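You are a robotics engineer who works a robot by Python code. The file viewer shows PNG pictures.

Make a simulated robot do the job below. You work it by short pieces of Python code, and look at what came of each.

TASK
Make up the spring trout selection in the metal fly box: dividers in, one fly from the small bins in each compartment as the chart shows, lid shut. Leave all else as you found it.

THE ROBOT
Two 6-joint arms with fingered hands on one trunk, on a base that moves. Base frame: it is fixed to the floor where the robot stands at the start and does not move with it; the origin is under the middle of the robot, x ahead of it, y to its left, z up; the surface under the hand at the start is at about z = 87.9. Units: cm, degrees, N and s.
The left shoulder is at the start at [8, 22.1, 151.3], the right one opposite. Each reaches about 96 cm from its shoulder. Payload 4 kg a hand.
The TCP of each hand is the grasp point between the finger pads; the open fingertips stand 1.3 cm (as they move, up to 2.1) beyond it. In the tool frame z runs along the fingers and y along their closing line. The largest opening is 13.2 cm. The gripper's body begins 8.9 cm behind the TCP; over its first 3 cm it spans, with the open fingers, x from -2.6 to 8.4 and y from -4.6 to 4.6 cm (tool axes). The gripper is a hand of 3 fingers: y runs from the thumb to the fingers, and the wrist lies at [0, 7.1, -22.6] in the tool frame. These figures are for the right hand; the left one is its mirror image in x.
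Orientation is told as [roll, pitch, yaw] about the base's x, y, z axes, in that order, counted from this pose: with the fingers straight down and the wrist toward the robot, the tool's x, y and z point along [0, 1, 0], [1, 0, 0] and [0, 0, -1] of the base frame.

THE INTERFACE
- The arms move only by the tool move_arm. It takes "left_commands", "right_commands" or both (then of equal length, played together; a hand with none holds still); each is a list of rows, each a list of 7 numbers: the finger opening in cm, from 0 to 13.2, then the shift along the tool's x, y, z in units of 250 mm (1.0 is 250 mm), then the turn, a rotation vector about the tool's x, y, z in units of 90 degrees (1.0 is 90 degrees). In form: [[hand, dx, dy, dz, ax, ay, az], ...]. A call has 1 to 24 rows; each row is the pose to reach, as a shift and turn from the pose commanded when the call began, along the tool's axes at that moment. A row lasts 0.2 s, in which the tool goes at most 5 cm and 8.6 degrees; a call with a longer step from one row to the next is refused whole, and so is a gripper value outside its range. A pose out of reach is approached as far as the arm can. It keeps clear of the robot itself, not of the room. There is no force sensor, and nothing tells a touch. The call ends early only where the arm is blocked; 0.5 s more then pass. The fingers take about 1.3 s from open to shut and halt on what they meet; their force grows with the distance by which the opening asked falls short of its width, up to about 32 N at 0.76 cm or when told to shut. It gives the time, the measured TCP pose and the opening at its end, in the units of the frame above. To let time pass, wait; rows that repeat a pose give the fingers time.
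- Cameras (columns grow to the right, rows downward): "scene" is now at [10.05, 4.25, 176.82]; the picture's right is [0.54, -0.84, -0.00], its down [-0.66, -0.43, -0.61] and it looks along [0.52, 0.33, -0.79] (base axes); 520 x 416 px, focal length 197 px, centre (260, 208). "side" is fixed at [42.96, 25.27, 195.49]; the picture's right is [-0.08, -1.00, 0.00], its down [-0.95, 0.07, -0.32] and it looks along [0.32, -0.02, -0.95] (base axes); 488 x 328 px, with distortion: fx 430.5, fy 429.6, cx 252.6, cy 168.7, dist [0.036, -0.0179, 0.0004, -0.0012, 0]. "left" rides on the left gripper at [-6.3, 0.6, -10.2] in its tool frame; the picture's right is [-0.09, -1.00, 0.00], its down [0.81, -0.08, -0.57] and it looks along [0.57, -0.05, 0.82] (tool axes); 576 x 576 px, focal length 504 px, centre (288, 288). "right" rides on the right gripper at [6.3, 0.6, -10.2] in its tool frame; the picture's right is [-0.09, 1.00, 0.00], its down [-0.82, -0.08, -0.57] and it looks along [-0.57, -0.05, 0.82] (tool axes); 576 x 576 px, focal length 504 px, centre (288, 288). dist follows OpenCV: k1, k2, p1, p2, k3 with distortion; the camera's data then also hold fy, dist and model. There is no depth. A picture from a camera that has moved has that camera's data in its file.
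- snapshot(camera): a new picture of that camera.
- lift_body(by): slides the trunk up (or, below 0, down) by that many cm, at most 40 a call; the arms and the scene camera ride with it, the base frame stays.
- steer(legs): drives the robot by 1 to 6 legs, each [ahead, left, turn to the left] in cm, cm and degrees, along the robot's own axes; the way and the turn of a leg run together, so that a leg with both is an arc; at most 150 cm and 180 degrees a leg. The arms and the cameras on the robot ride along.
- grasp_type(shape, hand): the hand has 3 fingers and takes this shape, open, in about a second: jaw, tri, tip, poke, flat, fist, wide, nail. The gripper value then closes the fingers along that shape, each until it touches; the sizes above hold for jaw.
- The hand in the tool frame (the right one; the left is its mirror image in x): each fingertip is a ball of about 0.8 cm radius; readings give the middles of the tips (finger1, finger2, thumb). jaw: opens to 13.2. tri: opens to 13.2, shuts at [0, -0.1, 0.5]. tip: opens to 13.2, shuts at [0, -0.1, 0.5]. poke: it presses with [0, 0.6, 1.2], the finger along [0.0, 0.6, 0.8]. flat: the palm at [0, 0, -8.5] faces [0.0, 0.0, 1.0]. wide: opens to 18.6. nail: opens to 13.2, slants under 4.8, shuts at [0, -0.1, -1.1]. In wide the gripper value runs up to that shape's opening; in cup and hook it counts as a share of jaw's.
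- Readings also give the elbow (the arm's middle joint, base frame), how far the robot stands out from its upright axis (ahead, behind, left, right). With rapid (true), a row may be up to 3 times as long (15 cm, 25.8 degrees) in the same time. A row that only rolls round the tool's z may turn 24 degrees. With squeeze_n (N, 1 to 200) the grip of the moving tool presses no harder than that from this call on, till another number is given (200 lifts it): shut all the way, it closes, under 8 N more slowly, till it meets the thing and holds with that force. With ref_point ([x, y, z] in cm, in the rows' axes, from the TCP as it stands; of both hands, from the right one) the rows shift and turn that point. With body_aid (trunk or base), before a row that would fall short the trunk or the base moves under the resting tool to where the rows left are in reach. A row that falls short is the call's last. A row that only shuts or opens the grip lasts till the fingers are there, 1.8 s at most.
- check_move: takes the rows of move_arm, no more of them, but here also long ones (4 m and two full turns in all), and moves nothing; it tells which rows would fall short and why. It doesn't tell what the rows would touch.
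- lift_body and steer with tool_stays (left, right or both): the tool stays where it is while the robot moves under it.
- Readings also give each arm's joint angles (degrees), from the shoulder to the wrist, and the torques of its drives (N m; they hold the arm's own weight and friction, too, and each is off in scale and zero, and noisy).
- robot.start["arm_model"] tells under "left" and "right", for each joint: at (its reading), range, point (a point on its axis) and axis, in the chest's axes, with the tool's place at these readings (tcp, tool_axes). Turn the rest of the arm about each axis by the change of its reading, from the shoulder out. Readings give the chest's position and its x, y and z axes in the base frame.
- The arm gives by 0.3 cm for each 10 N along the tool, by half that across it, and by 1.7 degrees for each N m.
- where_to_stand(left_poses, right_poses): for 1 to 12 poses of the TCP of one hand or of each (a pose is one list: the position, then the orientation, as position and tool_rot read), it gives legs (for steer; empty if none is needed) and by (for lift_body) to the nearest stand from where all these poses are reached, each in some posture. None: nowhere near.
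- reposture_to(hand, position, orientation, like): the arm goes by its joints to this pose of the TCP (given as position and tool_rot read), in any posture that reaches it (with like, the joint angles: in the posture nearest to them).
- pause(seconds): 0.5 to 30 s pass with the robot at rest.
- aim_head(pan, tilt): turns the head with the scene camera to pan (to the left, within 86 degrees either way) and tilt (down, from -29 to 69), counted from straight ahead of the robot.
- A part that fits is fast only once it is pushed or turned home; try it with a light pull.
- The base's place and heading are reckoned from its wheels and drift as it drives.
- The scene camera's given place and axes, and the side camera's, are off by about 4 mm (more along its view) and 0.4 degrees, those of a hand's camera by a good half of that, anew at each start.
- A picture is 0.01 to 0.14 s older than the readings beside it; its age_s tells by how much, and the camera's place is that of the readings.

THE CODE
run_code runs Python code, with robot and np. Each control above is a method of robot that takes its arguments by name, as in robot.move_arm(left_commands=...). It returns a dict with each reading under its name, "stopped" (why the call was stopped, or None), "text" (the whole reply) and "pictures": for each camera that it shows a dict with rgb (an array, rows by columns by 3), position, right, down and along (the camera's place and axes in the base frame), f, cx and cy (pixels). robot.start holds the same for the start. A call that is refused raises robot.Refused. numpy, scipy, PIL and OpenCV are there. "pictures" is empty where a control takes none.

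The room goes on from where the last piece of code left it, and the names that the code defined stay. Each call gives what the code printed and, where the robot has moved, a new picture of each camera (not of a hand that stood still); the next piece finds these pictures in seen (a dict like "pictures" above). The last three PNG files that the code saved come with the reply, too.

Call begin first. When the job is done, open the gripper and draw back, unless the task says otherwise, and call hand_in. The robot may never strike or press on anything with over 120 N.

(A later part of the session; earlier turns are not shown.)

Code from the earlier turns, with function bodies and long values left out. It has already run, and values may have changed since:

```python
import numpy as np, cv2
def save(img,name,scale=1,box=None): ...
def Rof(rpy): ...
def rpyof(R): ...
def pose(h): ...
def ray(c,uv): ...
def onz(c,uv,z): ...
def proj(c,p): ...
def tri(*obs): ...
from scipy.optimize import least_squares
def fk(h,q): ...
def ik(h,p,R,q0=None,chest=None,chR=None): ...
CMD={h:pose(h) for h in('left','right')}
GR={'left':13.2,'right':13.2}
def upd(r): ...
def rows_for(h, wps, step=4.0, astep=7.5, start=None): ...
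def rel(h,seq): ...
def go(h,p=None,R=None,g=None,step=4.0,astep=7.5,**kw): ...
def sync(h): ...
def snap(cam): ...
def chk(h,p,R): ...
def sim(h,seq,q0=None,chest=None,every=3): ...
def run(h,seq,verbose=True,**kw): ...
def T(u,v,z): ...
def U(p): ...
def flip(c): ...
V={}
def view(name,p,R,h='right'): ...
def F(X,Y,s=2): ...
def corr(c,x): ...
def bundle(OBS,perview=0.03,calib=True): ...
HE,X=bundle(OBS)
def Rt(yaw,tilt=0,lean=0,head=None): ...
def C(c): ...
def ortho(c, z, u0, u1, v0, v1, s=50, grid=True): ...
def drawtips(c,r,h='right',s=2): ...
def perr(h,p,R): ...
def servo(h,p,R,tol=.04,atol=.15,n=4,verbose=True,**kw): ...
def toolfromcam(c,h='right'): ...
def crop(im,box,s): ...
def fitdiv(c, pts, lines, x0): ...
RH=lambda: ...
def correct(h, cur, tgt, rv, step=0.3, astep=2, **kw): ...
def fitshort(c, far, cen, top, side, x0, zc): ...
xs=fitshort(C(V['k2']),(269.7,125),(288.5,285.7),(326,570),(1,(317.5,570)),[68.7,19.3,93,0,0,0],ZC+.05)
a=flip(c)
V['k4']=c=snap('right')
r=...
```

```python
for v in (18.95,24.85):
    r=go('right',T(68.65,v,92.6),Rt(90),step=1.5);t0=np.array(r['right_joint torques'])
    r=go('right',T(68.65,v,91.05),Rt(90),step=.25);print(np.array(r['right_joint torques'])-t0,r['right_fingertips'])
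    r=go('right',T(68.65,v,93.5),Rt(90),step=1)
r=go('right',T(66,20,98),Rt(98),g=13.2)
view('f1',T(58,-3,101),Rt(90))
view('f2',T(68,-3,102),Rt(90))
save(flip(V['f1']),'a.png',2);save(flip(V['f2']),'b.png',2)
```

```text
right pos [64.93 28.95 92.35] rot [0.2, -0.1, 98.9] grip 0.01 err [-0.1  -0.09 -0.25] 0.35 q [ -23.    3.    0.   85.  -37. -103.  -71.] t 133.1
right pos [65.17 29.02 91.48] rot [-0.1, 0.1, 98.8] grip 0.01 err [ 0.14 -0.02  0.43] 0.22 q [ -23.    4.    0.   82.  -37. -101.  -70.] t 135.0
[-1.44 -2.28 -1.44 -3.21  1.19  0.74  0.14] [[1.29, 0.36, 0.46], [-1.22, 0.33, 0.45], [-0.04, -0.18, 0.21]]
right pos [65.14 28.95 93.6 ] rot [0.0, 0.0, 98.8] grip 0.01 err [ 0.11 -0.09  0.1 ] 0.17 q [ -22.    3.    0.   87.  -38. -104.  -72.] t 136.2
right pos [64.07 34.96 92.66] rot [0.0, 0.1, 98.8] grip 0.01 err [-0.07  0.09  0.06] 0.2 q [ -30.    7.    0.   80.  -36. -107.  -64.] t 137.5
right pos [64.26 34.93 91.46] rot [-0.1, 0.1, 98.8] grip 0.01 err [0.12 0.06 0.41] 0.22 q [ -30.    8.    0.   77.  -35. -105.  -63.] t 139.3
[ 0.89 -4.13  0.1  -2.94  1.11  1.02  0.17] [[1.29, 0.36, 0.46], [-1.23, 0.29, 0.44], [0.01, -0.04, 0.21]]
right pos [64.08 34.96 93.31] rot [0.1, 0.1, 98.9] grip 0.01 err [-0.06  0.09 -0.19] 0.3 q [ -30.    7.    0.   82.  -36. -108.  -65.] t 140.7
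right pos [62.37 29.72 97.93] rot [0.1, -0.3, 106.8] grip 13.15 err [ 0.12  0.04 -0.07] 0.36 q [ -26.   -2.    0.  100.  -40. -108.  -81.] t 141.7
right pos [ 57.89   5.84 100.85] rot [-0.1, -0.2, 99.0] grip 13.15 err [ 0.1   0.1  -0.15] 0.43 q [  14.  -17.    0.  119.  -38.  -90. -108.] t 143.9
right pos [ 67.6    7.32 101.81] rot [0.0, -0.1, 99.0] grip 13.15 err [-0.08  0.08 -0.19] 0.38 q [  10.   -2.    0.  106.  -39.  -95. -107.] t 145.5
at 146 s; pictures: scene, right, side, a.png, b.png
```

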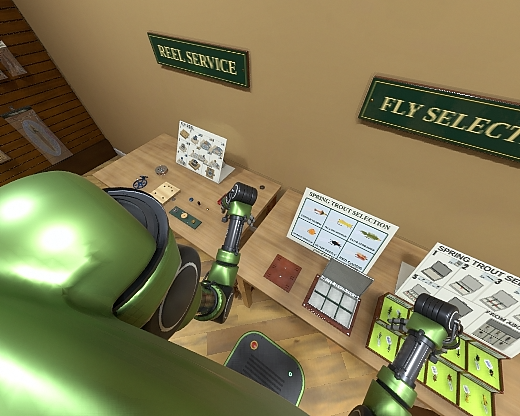

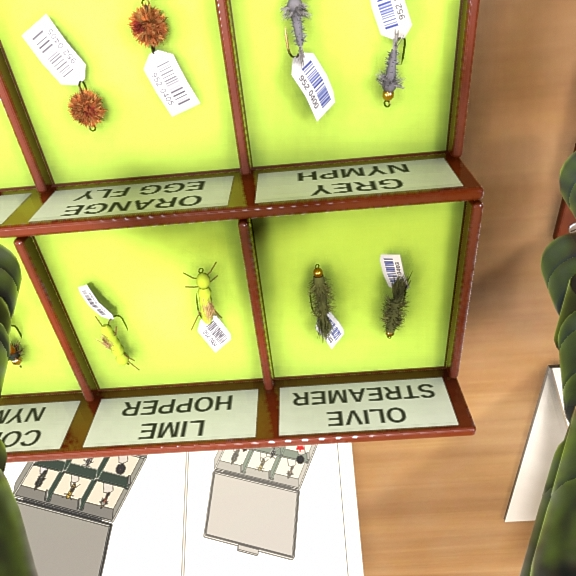

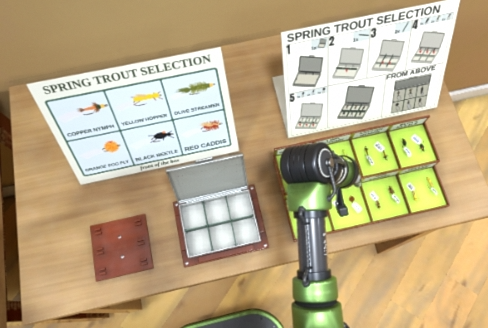

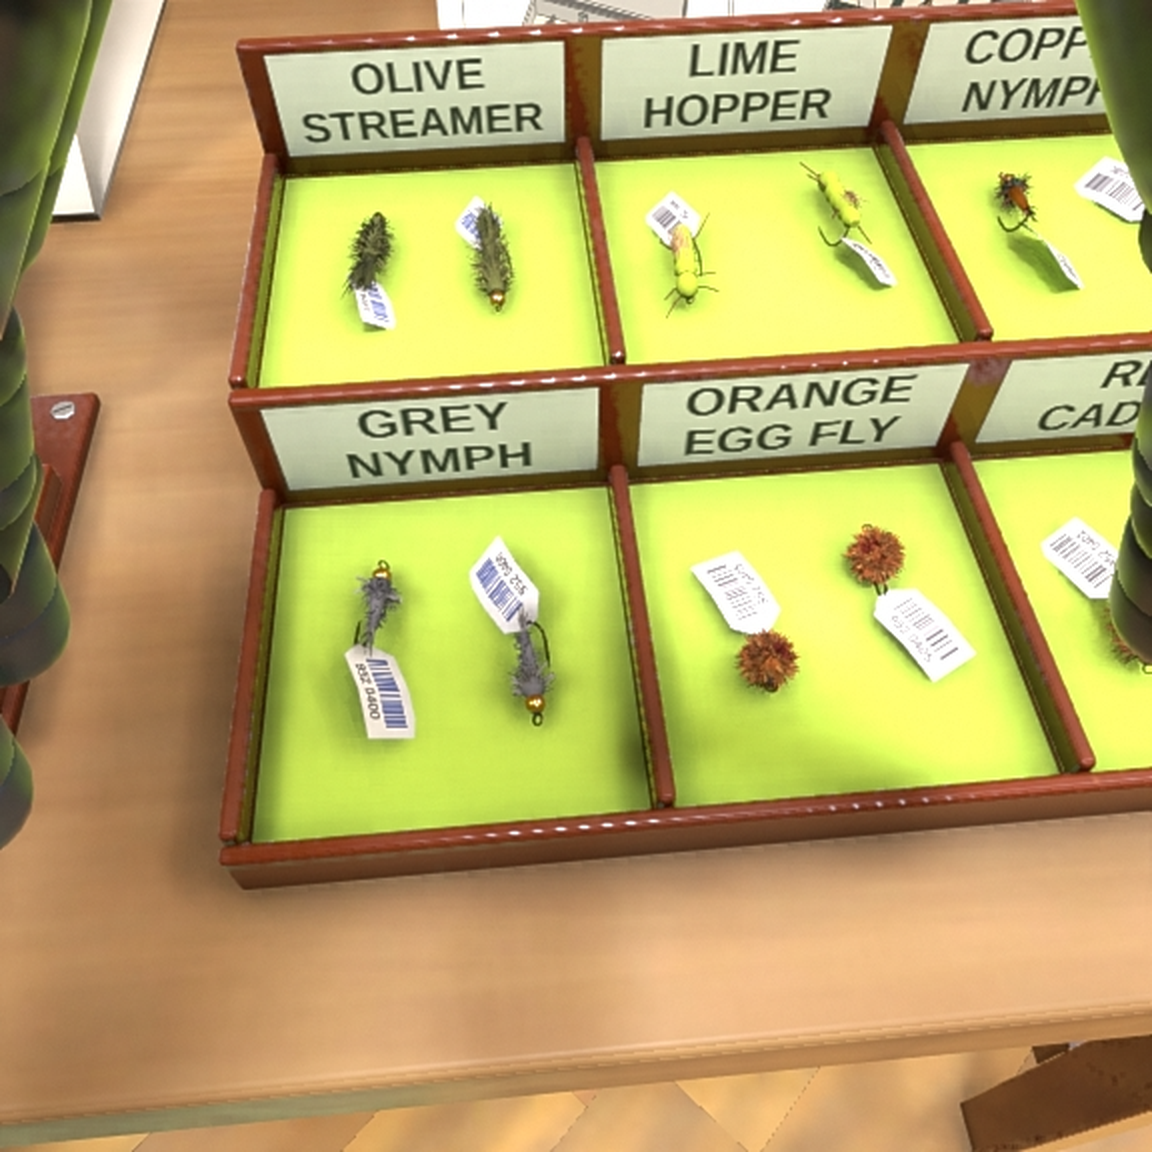

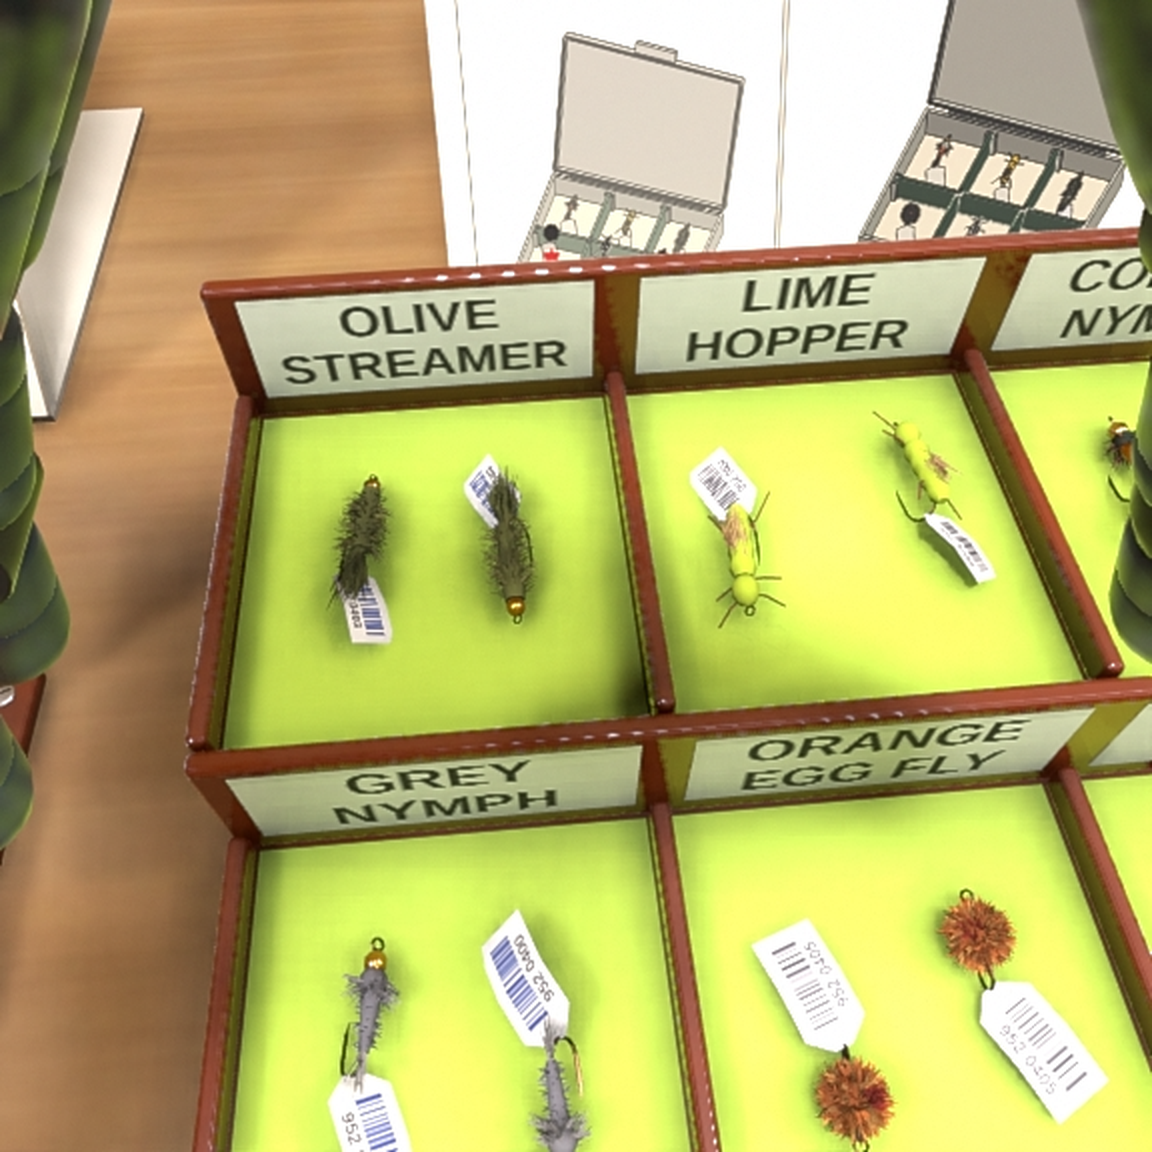

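```python
view('f3',T(68,-23,103),Rt(90))
view('f4',T(58,-23,101),Rt(90))
save(flip(V['f3']),'a.png',2);save(flip(V['f4']),'b.png',2)
def tf(*o):
    p,e=tri(*[(C(V[k]),F(*uv)) for k,uv in o]);return U(p),e
for n,a,b in [('grey bead',(381,573),(375,958)),('egg',(874,556),(977,935)),('egg tag corner',(936,681),(1060,1122)),('olive bead',(498,299),(515,605)),('olive tag corner',(396,327),(392,641)),('lime tag',(673,193),(721,448)),('backboard TL',(240,43),(204,287)),('midboard TL',(233,396),(189,759)),('back wall top near',(617,357),(665,705)),('front wall top far',(617,470),(658,806)),('front floor BL',(283,508),(260,850)),('back floor BL',(286,178),(261,418))]:
    print(n,tf(('f1',a),('f2',b)))
```

```text
right pos [ 70.8  -12.52 102.78] rot [-0.1, -0.2, 99.0] grip 13.15 err [ 0.12  0.02 -0.22] 0.43 q [  36.   10.    0.   93.  -32.  -79. -127.] t 148.5
right pos [ 61.09 -13.92 100.71] rot [-0.1, -0.2, 99.0] grip 13.15 err [ 0.3   0.12 -0.29] 0.43 q [  45.   -1.    0.  104.  -28.  -74. -134.] t 150.4
grey bead (array([68.15,  1.84, 89.01]), [1.1, 1.4])
egg (array([ 67.46, -11.56,  89.08]), [0.1, 0.1])
egg tag corner (array([ 63.77, -12.32,  88.55]), [0.5, 0.6])
olive bead (array([74.84, -1.83, 92.59]), [0.4, 0.4])
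olive tag corner (array([74.34,  1.08, 92.23]), [0.7, 0.9])
lime tag (array([79.12, -7.39, 92.75]), [0.1, 0.2])
backboard TL (array([81.97,  5.04, 96.51]), [1.0, 1.2])
midboard TL (array([71.53,  5.19, 92.66]), [0.9, 1.1])
back wall top near (array([71.73, -4.87, 92.98]), [0.5, 0.6])
front wall top far (array([70.99, -4.87, 89.33]), [0.1, 0.1])
front floor BL (array([71.02,  4.77, 88.63]), [1.8, 2.3])
back floor BL (array([81.7 ,  4.72, 92.34]), [0.5, 0.6])
at 151 s; pictures: scene, right, side, a.png, b.png
```

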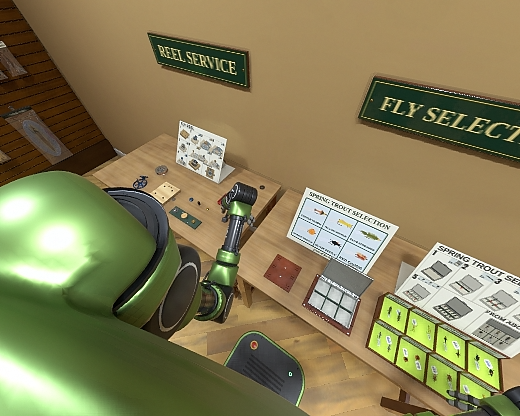

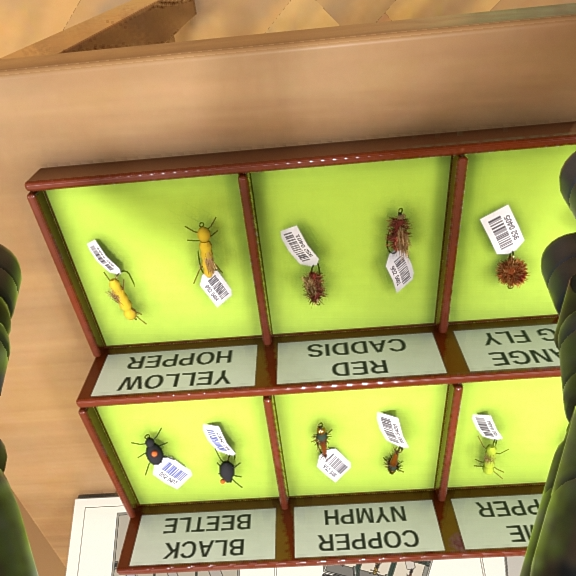

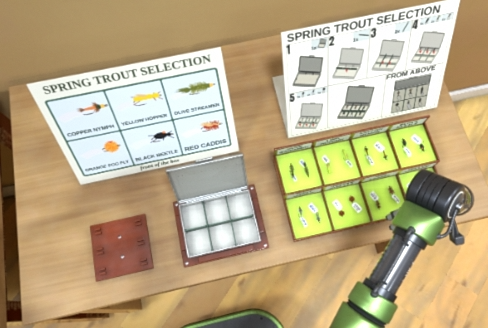

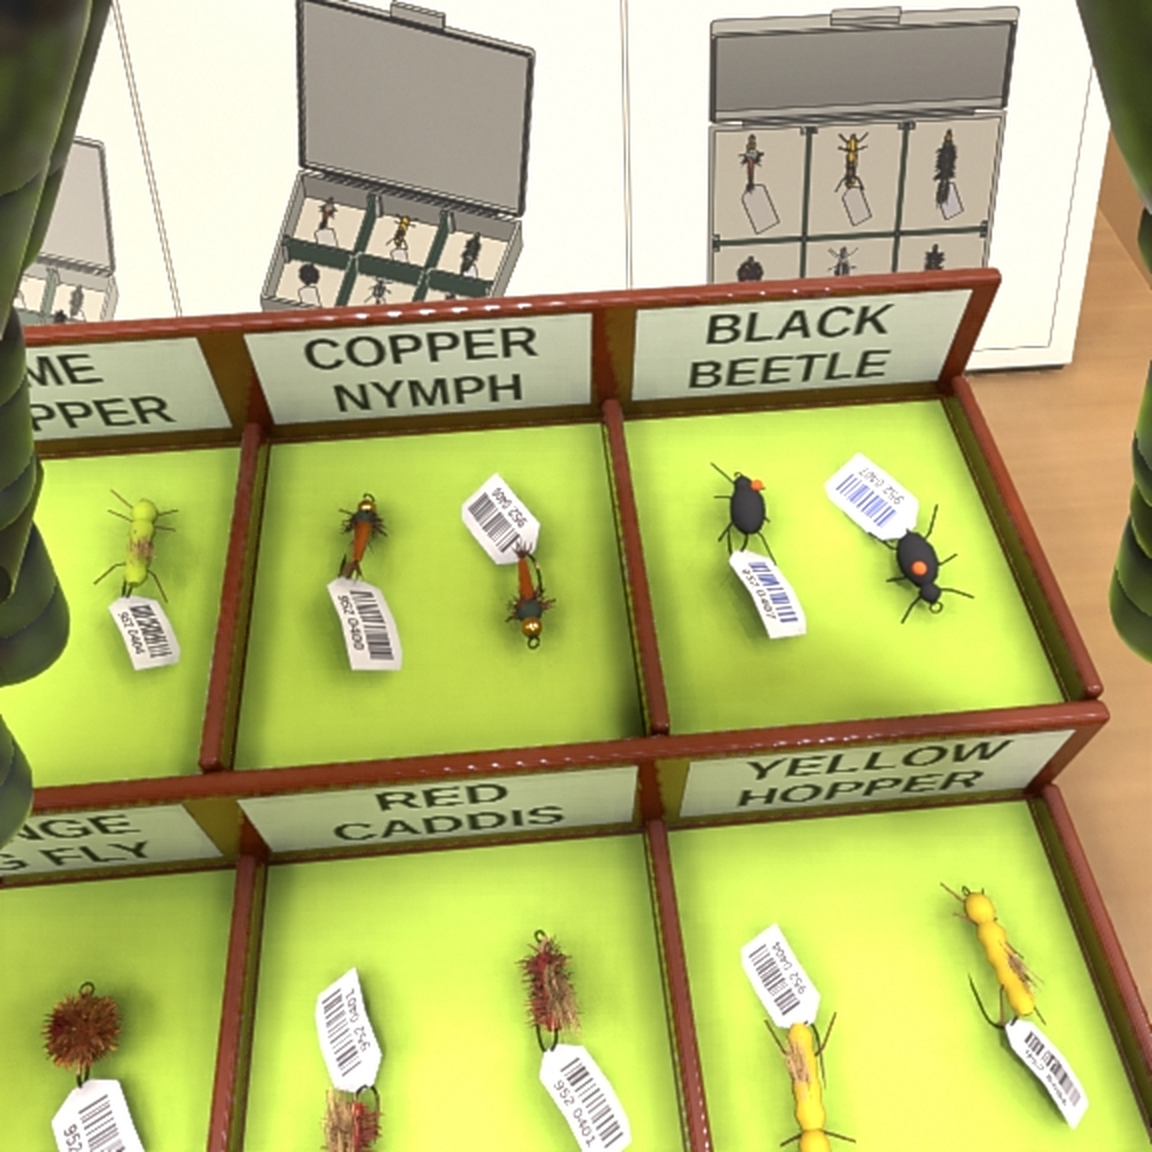

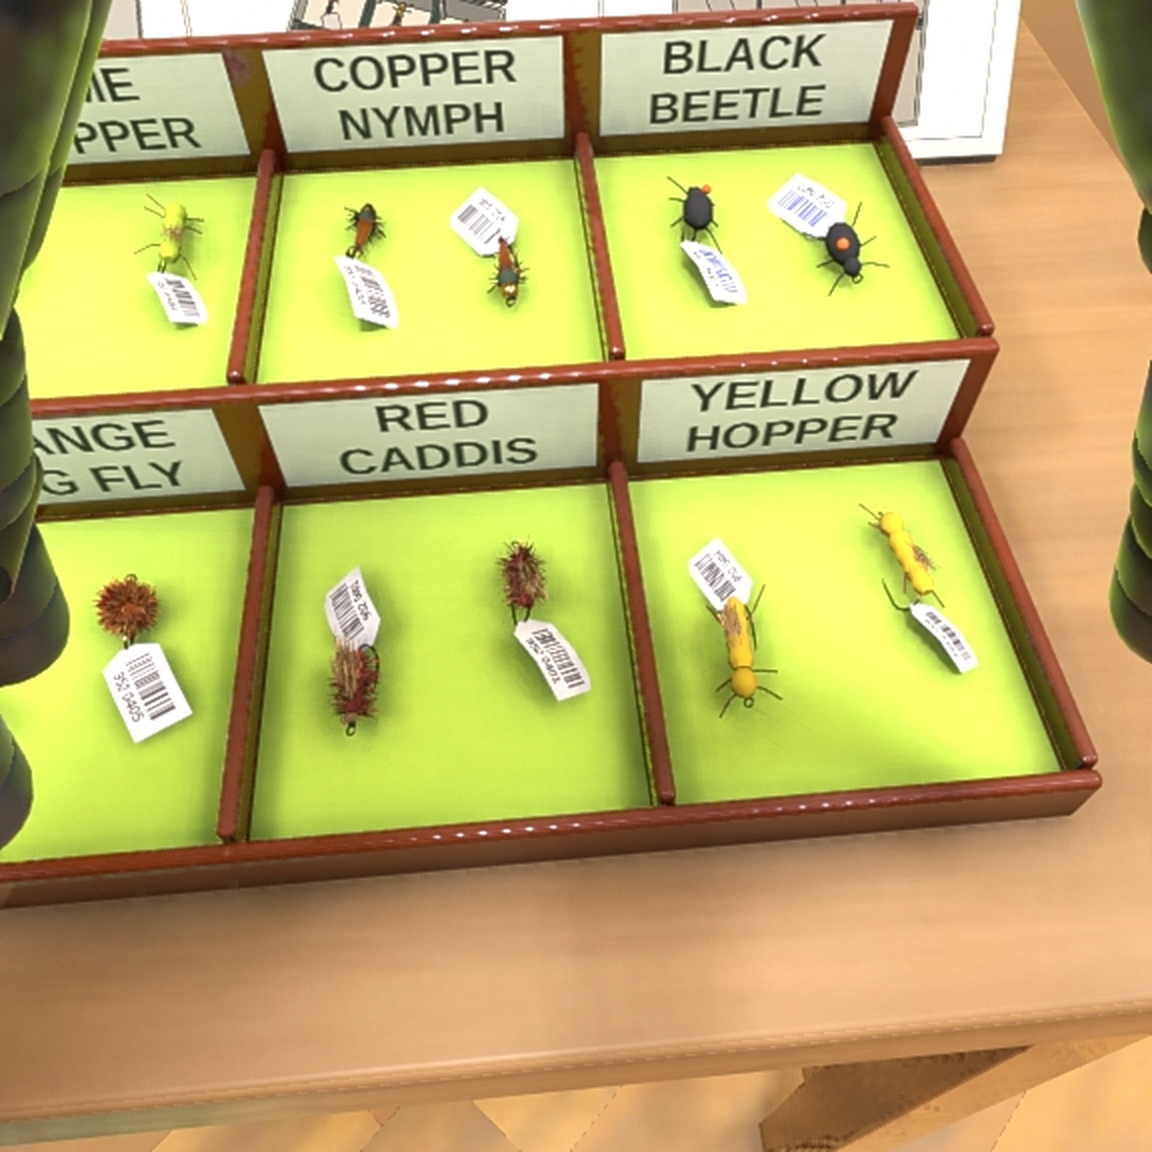

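```python
OB2={
'f1':dict(gb=(381,573),egg=(874,556),eggt=(936,681),eggt2=(975,653),ob=(498,299),ot=(396,327),lt=(673,193),lt2=(895,282),ct=(1083,288),w1=(617,357),w2=(984,333),w3=(666,798),w4=(1085,764),cadt=(1077,518),fl1=(283,508),fl2=(286,178),fl3=(946,464),fl4=(874,148)),
'f2':dict(gb=(375,958),egg=(977,935),eggt=(1060,1122),eggt2=(1108,1080),ob=(515,605),ot=(392,641),lt=(721,448),lt2=(996,577),w1=(665,705),w2=(1112,668),fl1=(260,850),fl2=(261,418),fl3=(1043,785),fl4=(953,374)),
'f3':dict(egg=(82,1030),lt2=(179,661),ct=(402,668),w2=(210,765),cadt=(356,968),cb=(531,628),bo=(919,568),bo2=(757,486),hh=(979,907),ht=(776,924),w5=(659,726),w6=(1091,689),fl3=(237,871),fl4=(240,447),bt=(861,454)),
'f4':dict(egg=(127,607),eggt=(139,741),eggt2=(192,712),lt2=(208,321),ct=(398,326),w2=(236,376),w4=(227,834),cadt=(359,567),cb=(510,291),bo=(843,243),bo2=(706,189),hh=(891,523),ht=(717,538),w5=(617,353),w6=(985,328),fl3=(252,509),fl4=(253,178),bt=(801,174))}
def bundle2(OBS,pv=.06,pa=.15):
    names=sorted({n for o in OBS.values() for n in o if sum(n in q for q in OBS.values())>1});vs=list(OBS)
    X0=np.array([tri(*[(C(V[v]),F(*OBS[v][n])) for v in vs if n in OBS[v]])[0] for n in names])
    def f(x):
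        P_=x[:6*len(vs)].reshape(-1,6);X=x[6*len(vs):].reshape(-1,3);res=[(P_[:,:3]/pv).ravel(),(P_[:,3:]/pa).ravel()]
        for i,v in enumerate(vs):
            c=corr(V[v],HE+P_[i])
            for n,uv in OBS[v].items():
                if n in names:res.append((proj(c,X[names.index(n)])-F(*uv))/0.7)
        return np.concatenate(res)
    s=least_squares(f,np.r_[np.zeros(6*len(vs)),X0.ravel()]);print('cost',s.cost);P_=s.x[:6*len(vs)].reshape(-1,6);print(P_)
    return {v:corr(V[v],HE+P_[i]) for i,v in enumerate(vs)},dict(zip(names,s.x[6*len(vs):].reshape(-1,3)))
CC,X2=bundle2(OB2)
for n,p in X2.items():print(n,U(p))
```

```text
cost 45.83039962821328
[[-0.04 -0.02  0.09 -0.03  0.02 -0.04]
 [ 0.02  0.07 -0.08  0.01  0.01 -0.01]
 [ 0.02  0.02 -0.02  0.07  0.02  0.  ]
 [-0.01 -0.07  0.    0.09 -0.06 -0.02]]
bo [ 75.52 -31.87  93.05]
bo2 [ 78.51 -28.42  93.01]
bt [ 79.89 -31.69  92.41]
cadt [ 68.35 -17.65  88.92]
cb [ 74.99 -22.28  92.51]
ct [ 74.6  -19.04  91.82]
egg [ 67.53 -11.61  89.  ]
eggt [ 63.81 -12.35  88.5 ]
eggt2 [ 64.47 -13.58  88.6 ]
fl1 [71.13  4.81 88.47]
fl2 [82.08  4.83 92.06]
fl3 [ 70.96 -14.56  88.69]
fl4 [ 81.82 -14.47  92.22]
gb [68.23  1.86 88.9 ]
hh [ 68.4  -32.34  89.09]
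ht [ 68.5  -27.52  88.86]
lt [79.48 -7.47 92.46]
lt2 [ 75.23 -13.61  91.88]
ob [75.07 -1.82 92.36]
ot [74.54  1.11 92.02]
w1 [71.9  -4.9  92.79]
w2 [ 72.04 -14.96  92.63]
w4 [ 60.99 -14.97  89.07]
w5 [ 72.03 -24.99  92.64]
w6 [ 72.07 -35.01  92.64]
at 151 s; pictures: none, as the robot has not moved
```

```python
r=upd(robot.grasp_type(shape='nail',hand='right'));print(r['right_fingertips'],r['right_grip_width'],r['right_shape'])
ims=[]
for g in (3.0,1.8,0.6,0):
    r=go('right',g=g,verbose=False);r=go('right',g=g,verbose=False);print(g,r['right_fingertips'],r['right_grip_width'])
    V[f'n{g}']=c=snap('right');ims.append(drawtips(c,r,s=1))
save(np.vstack([np.hstack(ims[:2]),np.hstack(ims[2:])]),'a.png')
```

```text
[[1.22, 7.37, 0.61], [-1.19, 7.42, 0.6], [-0.06, -7.5, 0.39]] 13.15 nail
3.0 [[1.17, 2.26, -1.15], [-1.21, 2.39, -1.03], [0.02, -2.3, -1.2]] 2.97
1.8 [[1.22, 1.71, -1.18], [-1.19, 1.62, -1.13], [0.02, -1.74, -1.2]] 1.73
0.6 [[1.21, 1.11, -1.07], [-1.2, 1.13, -1.12], [0.01, -1.21, -1.23]] 0.62
0 [[1.15, 0.26, -1.18], [-1.17, 0.29, -1.2], [-0.02, -0.4, -1.37]] 0.01
at 159 s; pictures: scene, right, side, a.png
```

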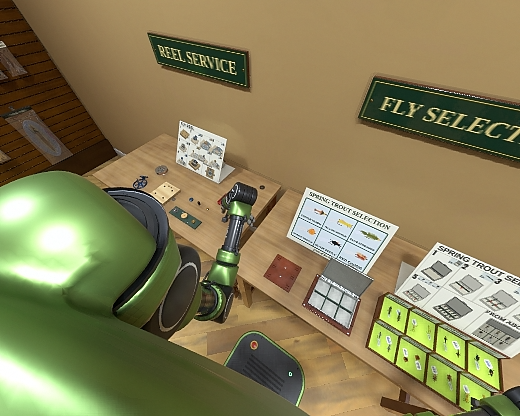

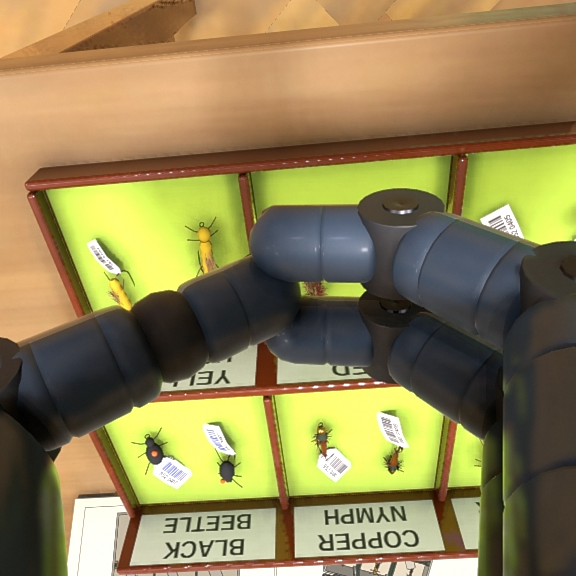

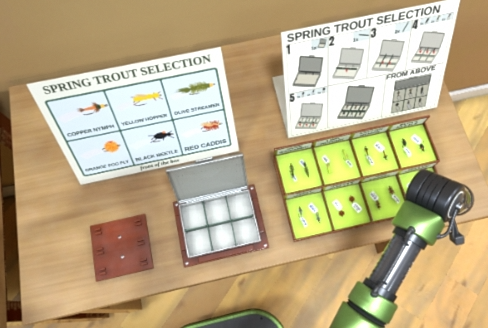

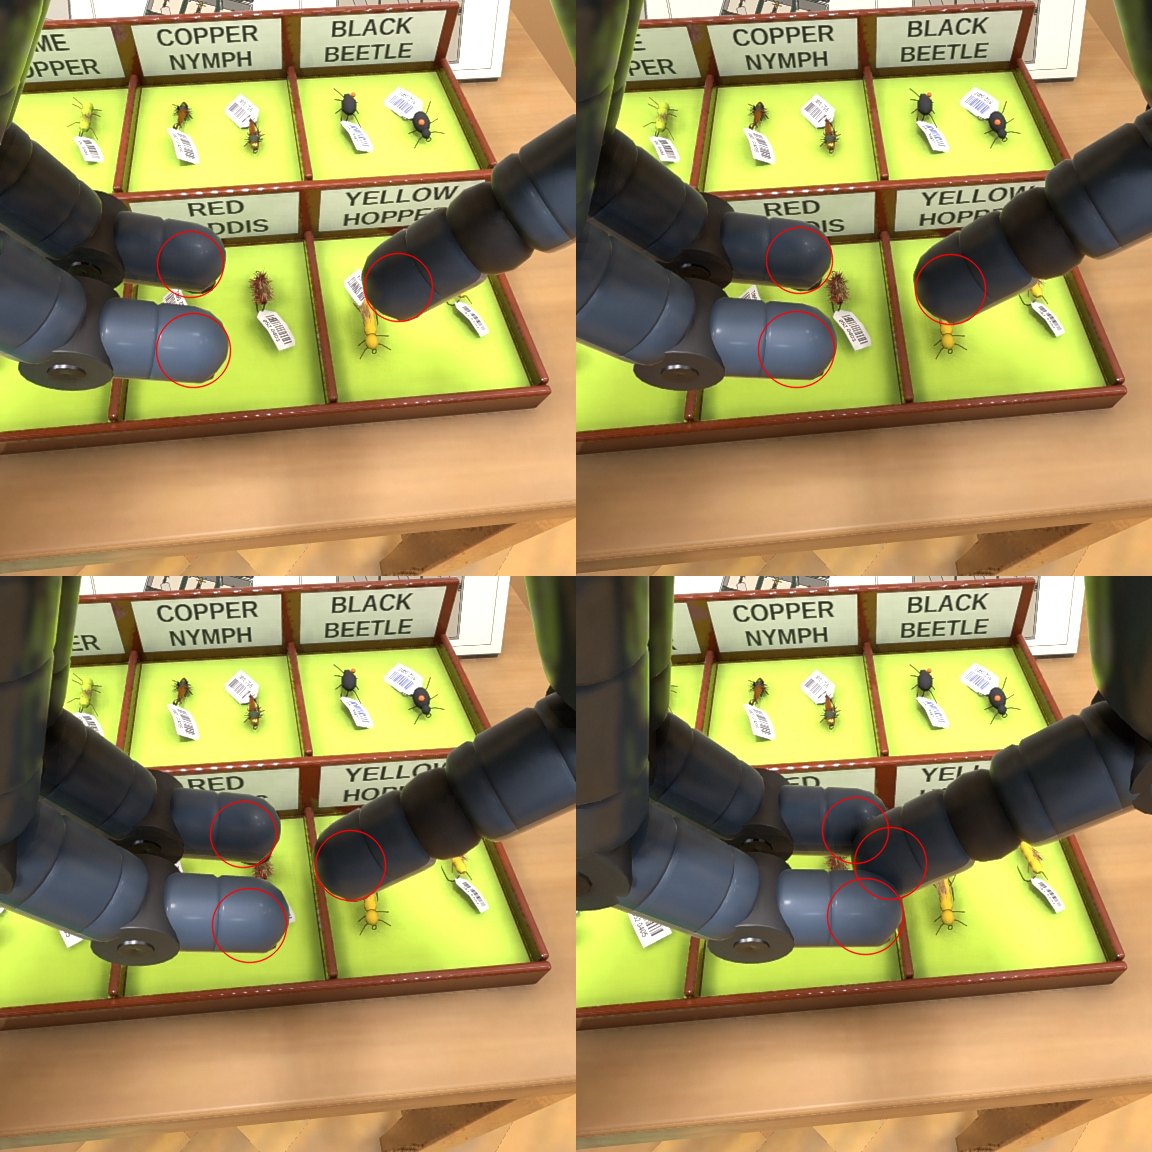

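```python
ims=[]
for shp in ('tip','tri'):
    r=upd(robot.grasp_type(shape=shp,hand='right'));print(r['right_fingertips'],r['right_grip_width'],r['right_shape'])
    for g in (1.8,0):
        for k in range(3 if g else 1): r=go('right',g=g,verbose=False)
        print(g,r['right_fingertips'],r['right_grip_width'])
        V[f'{shp}{g}']=c=snap('right');ims.append(drawtips(c,r,s=1))
save(np.vstack([np.hstack(ims[:2]),np.hstack(ims[2:])]),'a.png')
```

```text
[[1.21, 6.97, 0.6], [-1.2, 6.97, 0.71], [0.06, -7.26, 0.5]] 13.06 tip
1.8 [[1.18, 1.64, 0.66], [-1.24, 1.71, 0.54], [0.03, -1.82, 0.4]] 1.81
0 [[1.28, 0.33, 0.45], [-1.18, 0.46, 0.39], [-0.03, -0.35, 0.29]] 0.0
[[1.19, 6.72, 0.77], [-1.25, 7.15, 0.64], [-0.01, -7.16, 0.47]] 13.09 tri
1.8 [[1.22, 1.73, 0.43], [-1.17, 1.69, 0.48], [-0.05, -1.8, 0.38]] 1.87
0 [[1.19, 0.32, 0.55], [-1.26, 0.42, 0.47], [0.02, -0.4, 0.34]] 0.0
at 169 s; pictures: scene, side, a.png
```

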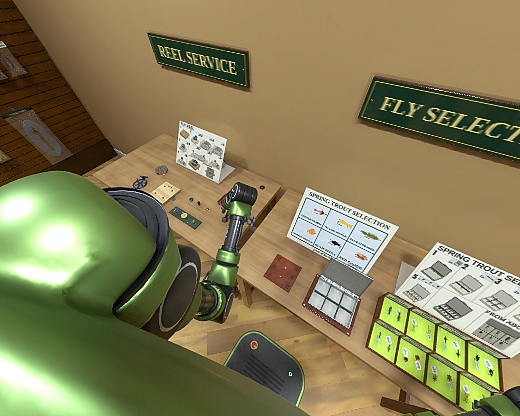

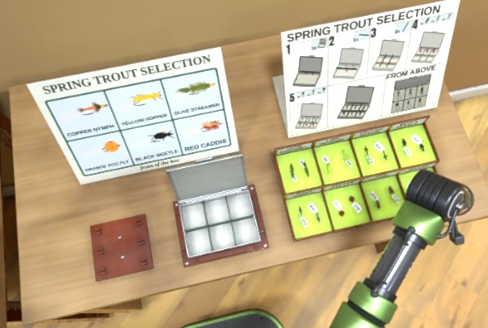

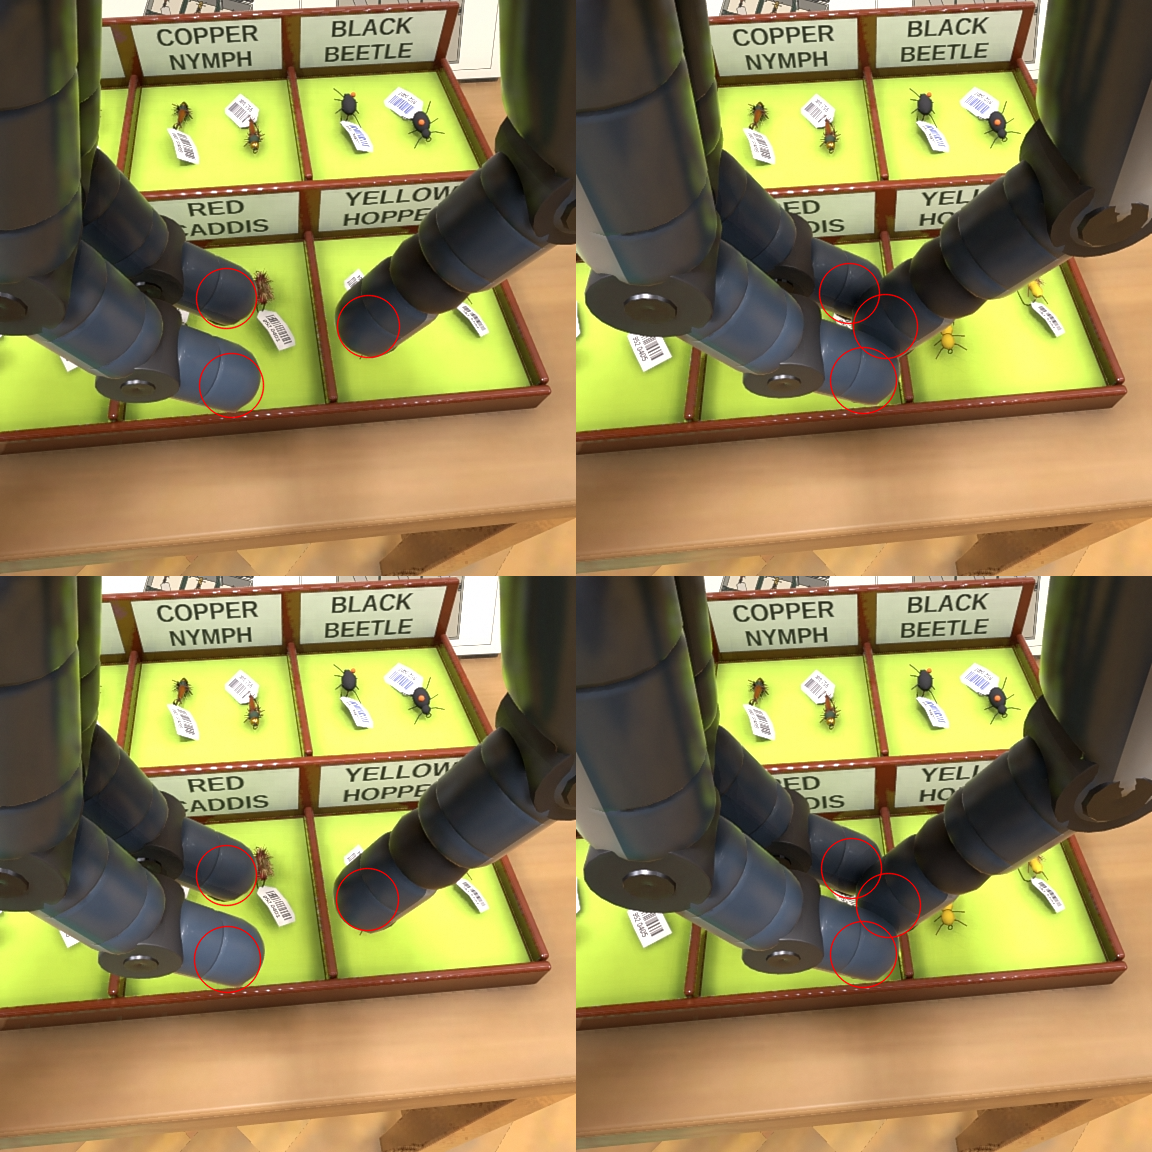

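```python
r=upd(robot.grasp_type(shape='jaw',hand='right'));GR['right']=13.2
save(np.vstack([ortho(CC['f2'],92.3,72,83,-15,6,60),ortho(CC['f3'],92.3,72,83,-36,-15,60)]),'a.png')
save(np.vstack([ortho(CC['f1'],88.8,61,72,-15,6,60),ortho(CC['f4'],88.8,61,72,-36,-15,60)]),'b.png')
for p in [(77.5,1.5,93),(67.3,-32,89.5),(78,-18,93),(78,-28,93),(72.5,28,91.3),(66,28,91.3),(72.5,28,95)]:
    print(p,*ik('right',T(*p),Rt(90),q0=[0,20,0,80,-35,-80,-100]))
```

```text
(77.5, 1.5, 93) [  2.5   13.14   0.    72.99 -40.16 -85.76 -89.2 ] 0.0
(67.3, -32, 89.5) [  44.86   22.8     0.     52.95  -36.1   -51.36 -117.64] 0.0
(78, -18, 93) [  24.86   22.43    0.     59.57  -39.12  -68.33 -104.06] 0.0
(78, -28, 93) [  34.21   33.91    0.     40.74  -39.76  -56.84 -106.77] 0.0
(72.5, 28, 91.3) [ -30.75   17.14    0.     64.46  -34.32 -102.63  -60.24] 0.0
(66, 28, 91.3) [ -35.28    7.72    0.     77.21  -33.27 -107.9   -58.29] 0.0
(72.5, 28, 95) [ -30.75   15.83    0.     72.6   -35.4  -108.24  -64.3 ] 0.0
at 170 s; pictures: scene, right, side, a.png, b.png
```

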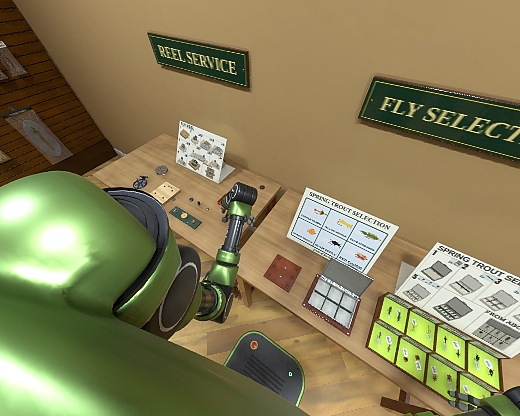

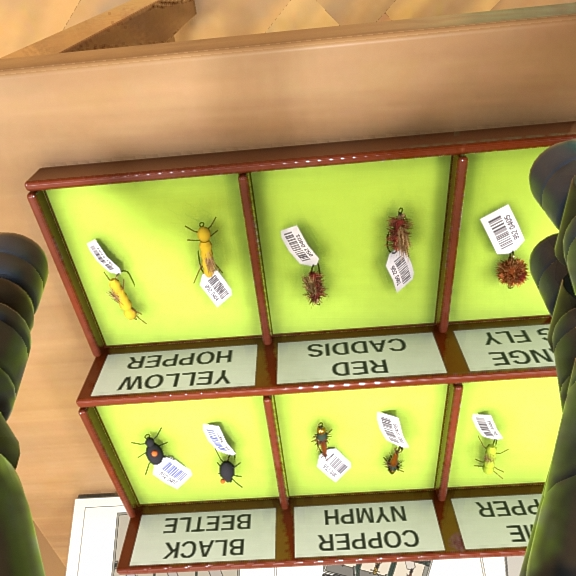

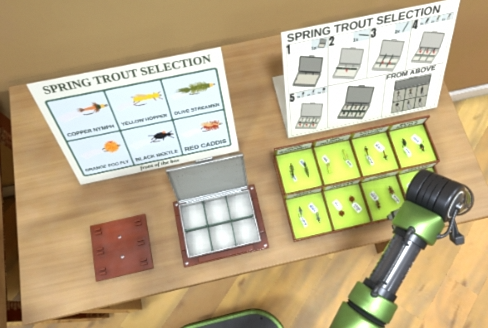

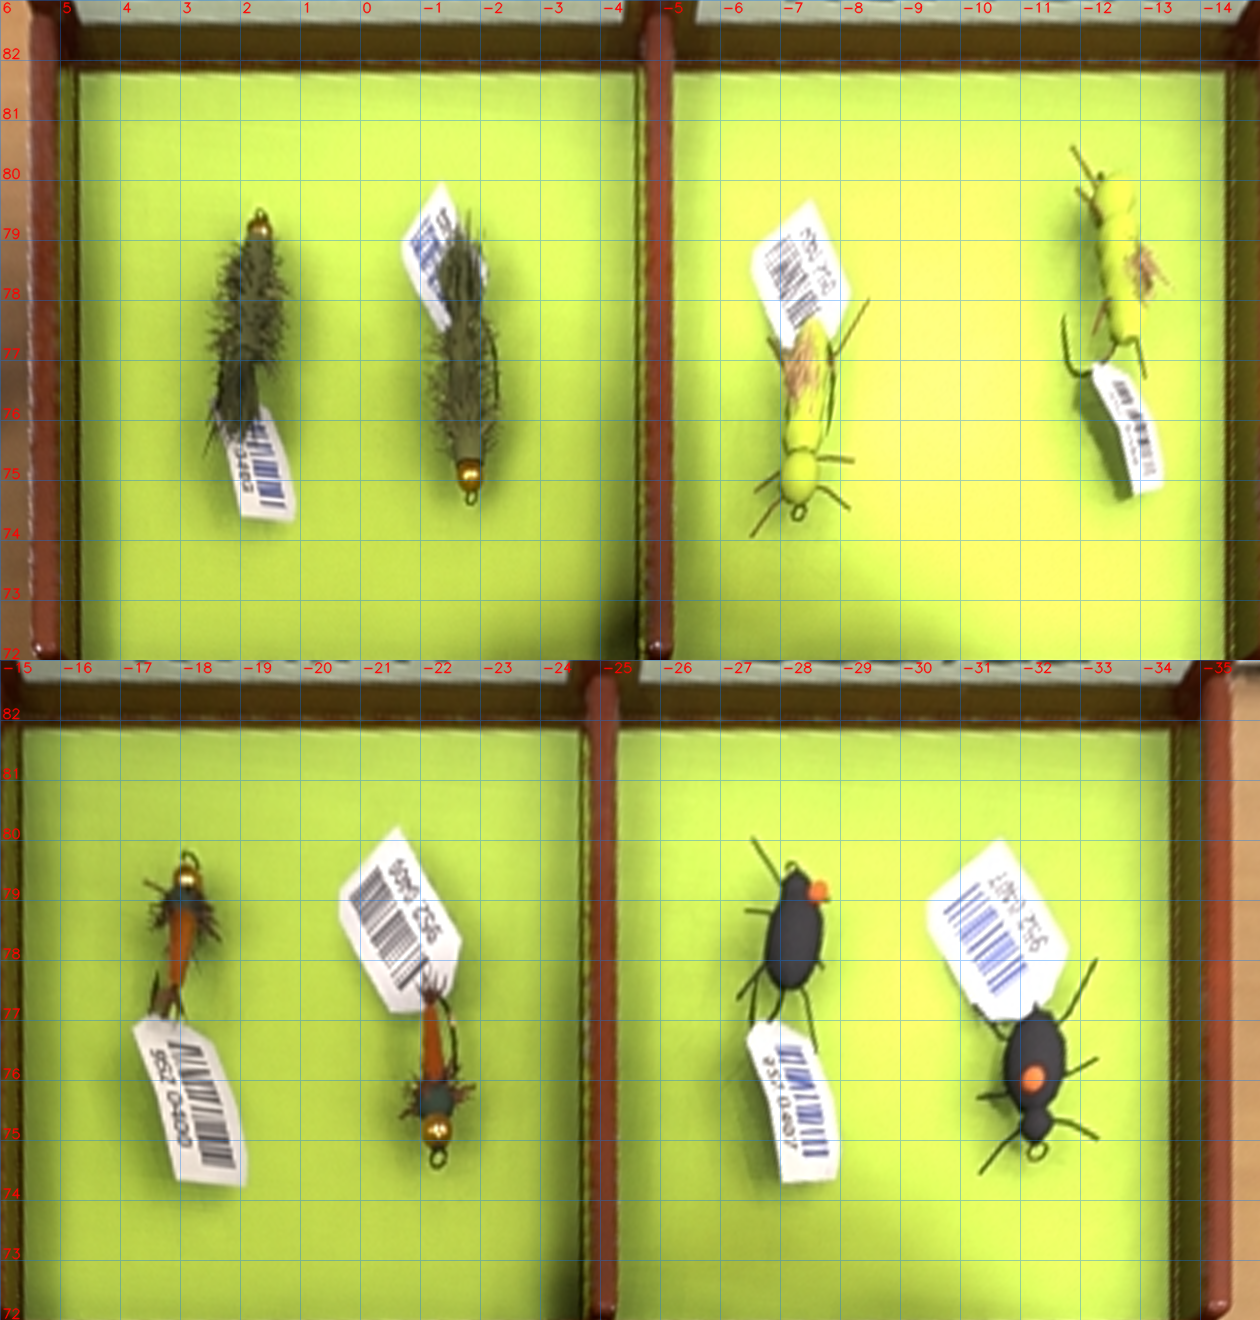

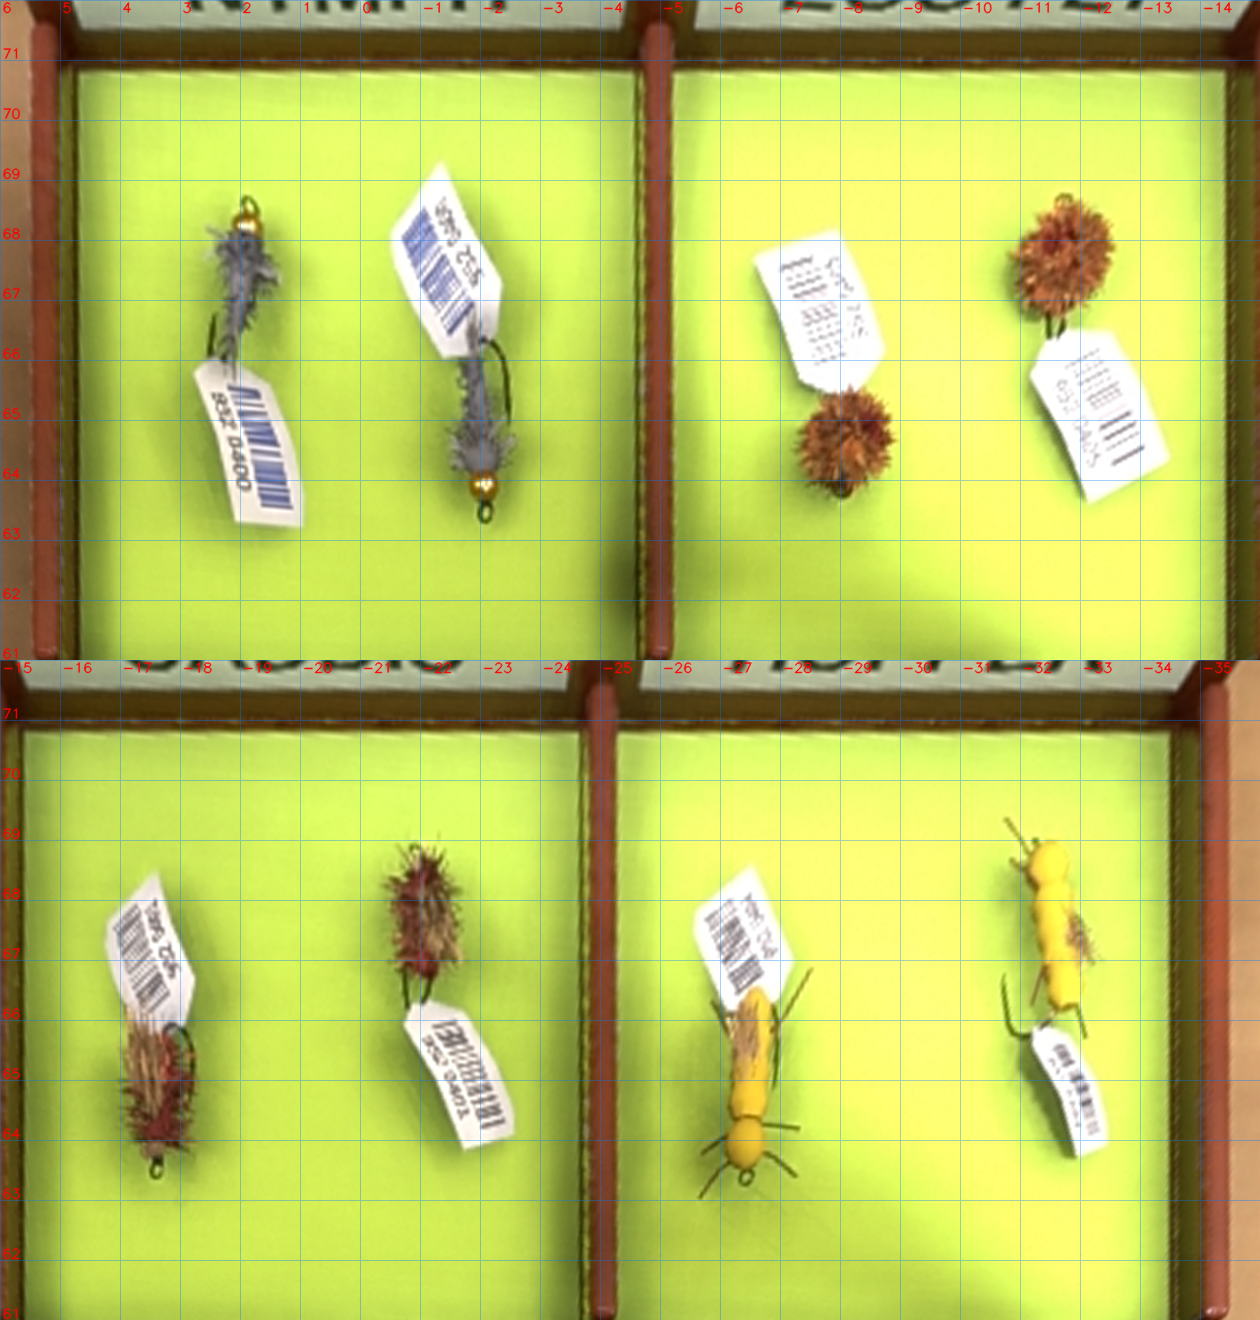

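```python
def setg(g,h='right',**kw):
    for k in range(4):
        r=go(h,g=g,verbose=False,**kw)
        if abs(r[h+'_grip_width']-g)<.35 or g==0 and k>=1:break
    return r
def hover(name,u,v,z,yaw,floor):
    r=go('right',T(u,v,z),Rt(yaw),step=1.5)
    r=upd(robot.pause(seconds=.5));V[name]=c=snap('right')
    im=ortho(C(c),floor+.5,u-5,u+4,v-5,v+5,80)
    p,R=pose('right')
    for t_ in r['right_fingertips']:
        w=U(p+R@np.array(t_));cv2.circle(im,(int((v+5-w[1])*80),int((u+4-w[0])*80)),68,(255,0,0),1,cv2.LINE_AA)
    save(im,'a.png');print(r['right_fingertips'])
r=go('right',T(68,-8,103),Rt(90),g=1.7)
r=go('right',T(77.7,1.85,100),Rt(85),g=1.7);setg(1.7)
hover('s1',77.7,1.85,95.5,85,91.8)
```

```text
right pos [ 68.35   2.39 103.11] rot [-0.1, -0.1, 99.0] grip 2.13 err [-0.08  0.1   0.11] 0.4 q [  18.    0.    0.  106.  -38.  -92. -114.] t 172.0
right pos [76.35 13.76 99.91] rot [-0.1, 0.0, 94.0] grip 1.67 err [-0.19  0.27 -0.09] 0.38 q [  2.  12.   0.  86. -40. -98. -93.] t 174.0
right pos [76.48 13.53 95.19] rot [0.0, 0.0, 93.9] grip 1.67 err [-0.06  0.04 -0.31] 0.27 q [  2.  13.   0.  77. -40. -92. -88.] t 175.6
[[1.25, 1.7, 0.56], [-1.27, 1.72, 0.54], [-0.01, -1.7, 0.43]]
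at 176 s; pictures: scene, right, side, a.png
```

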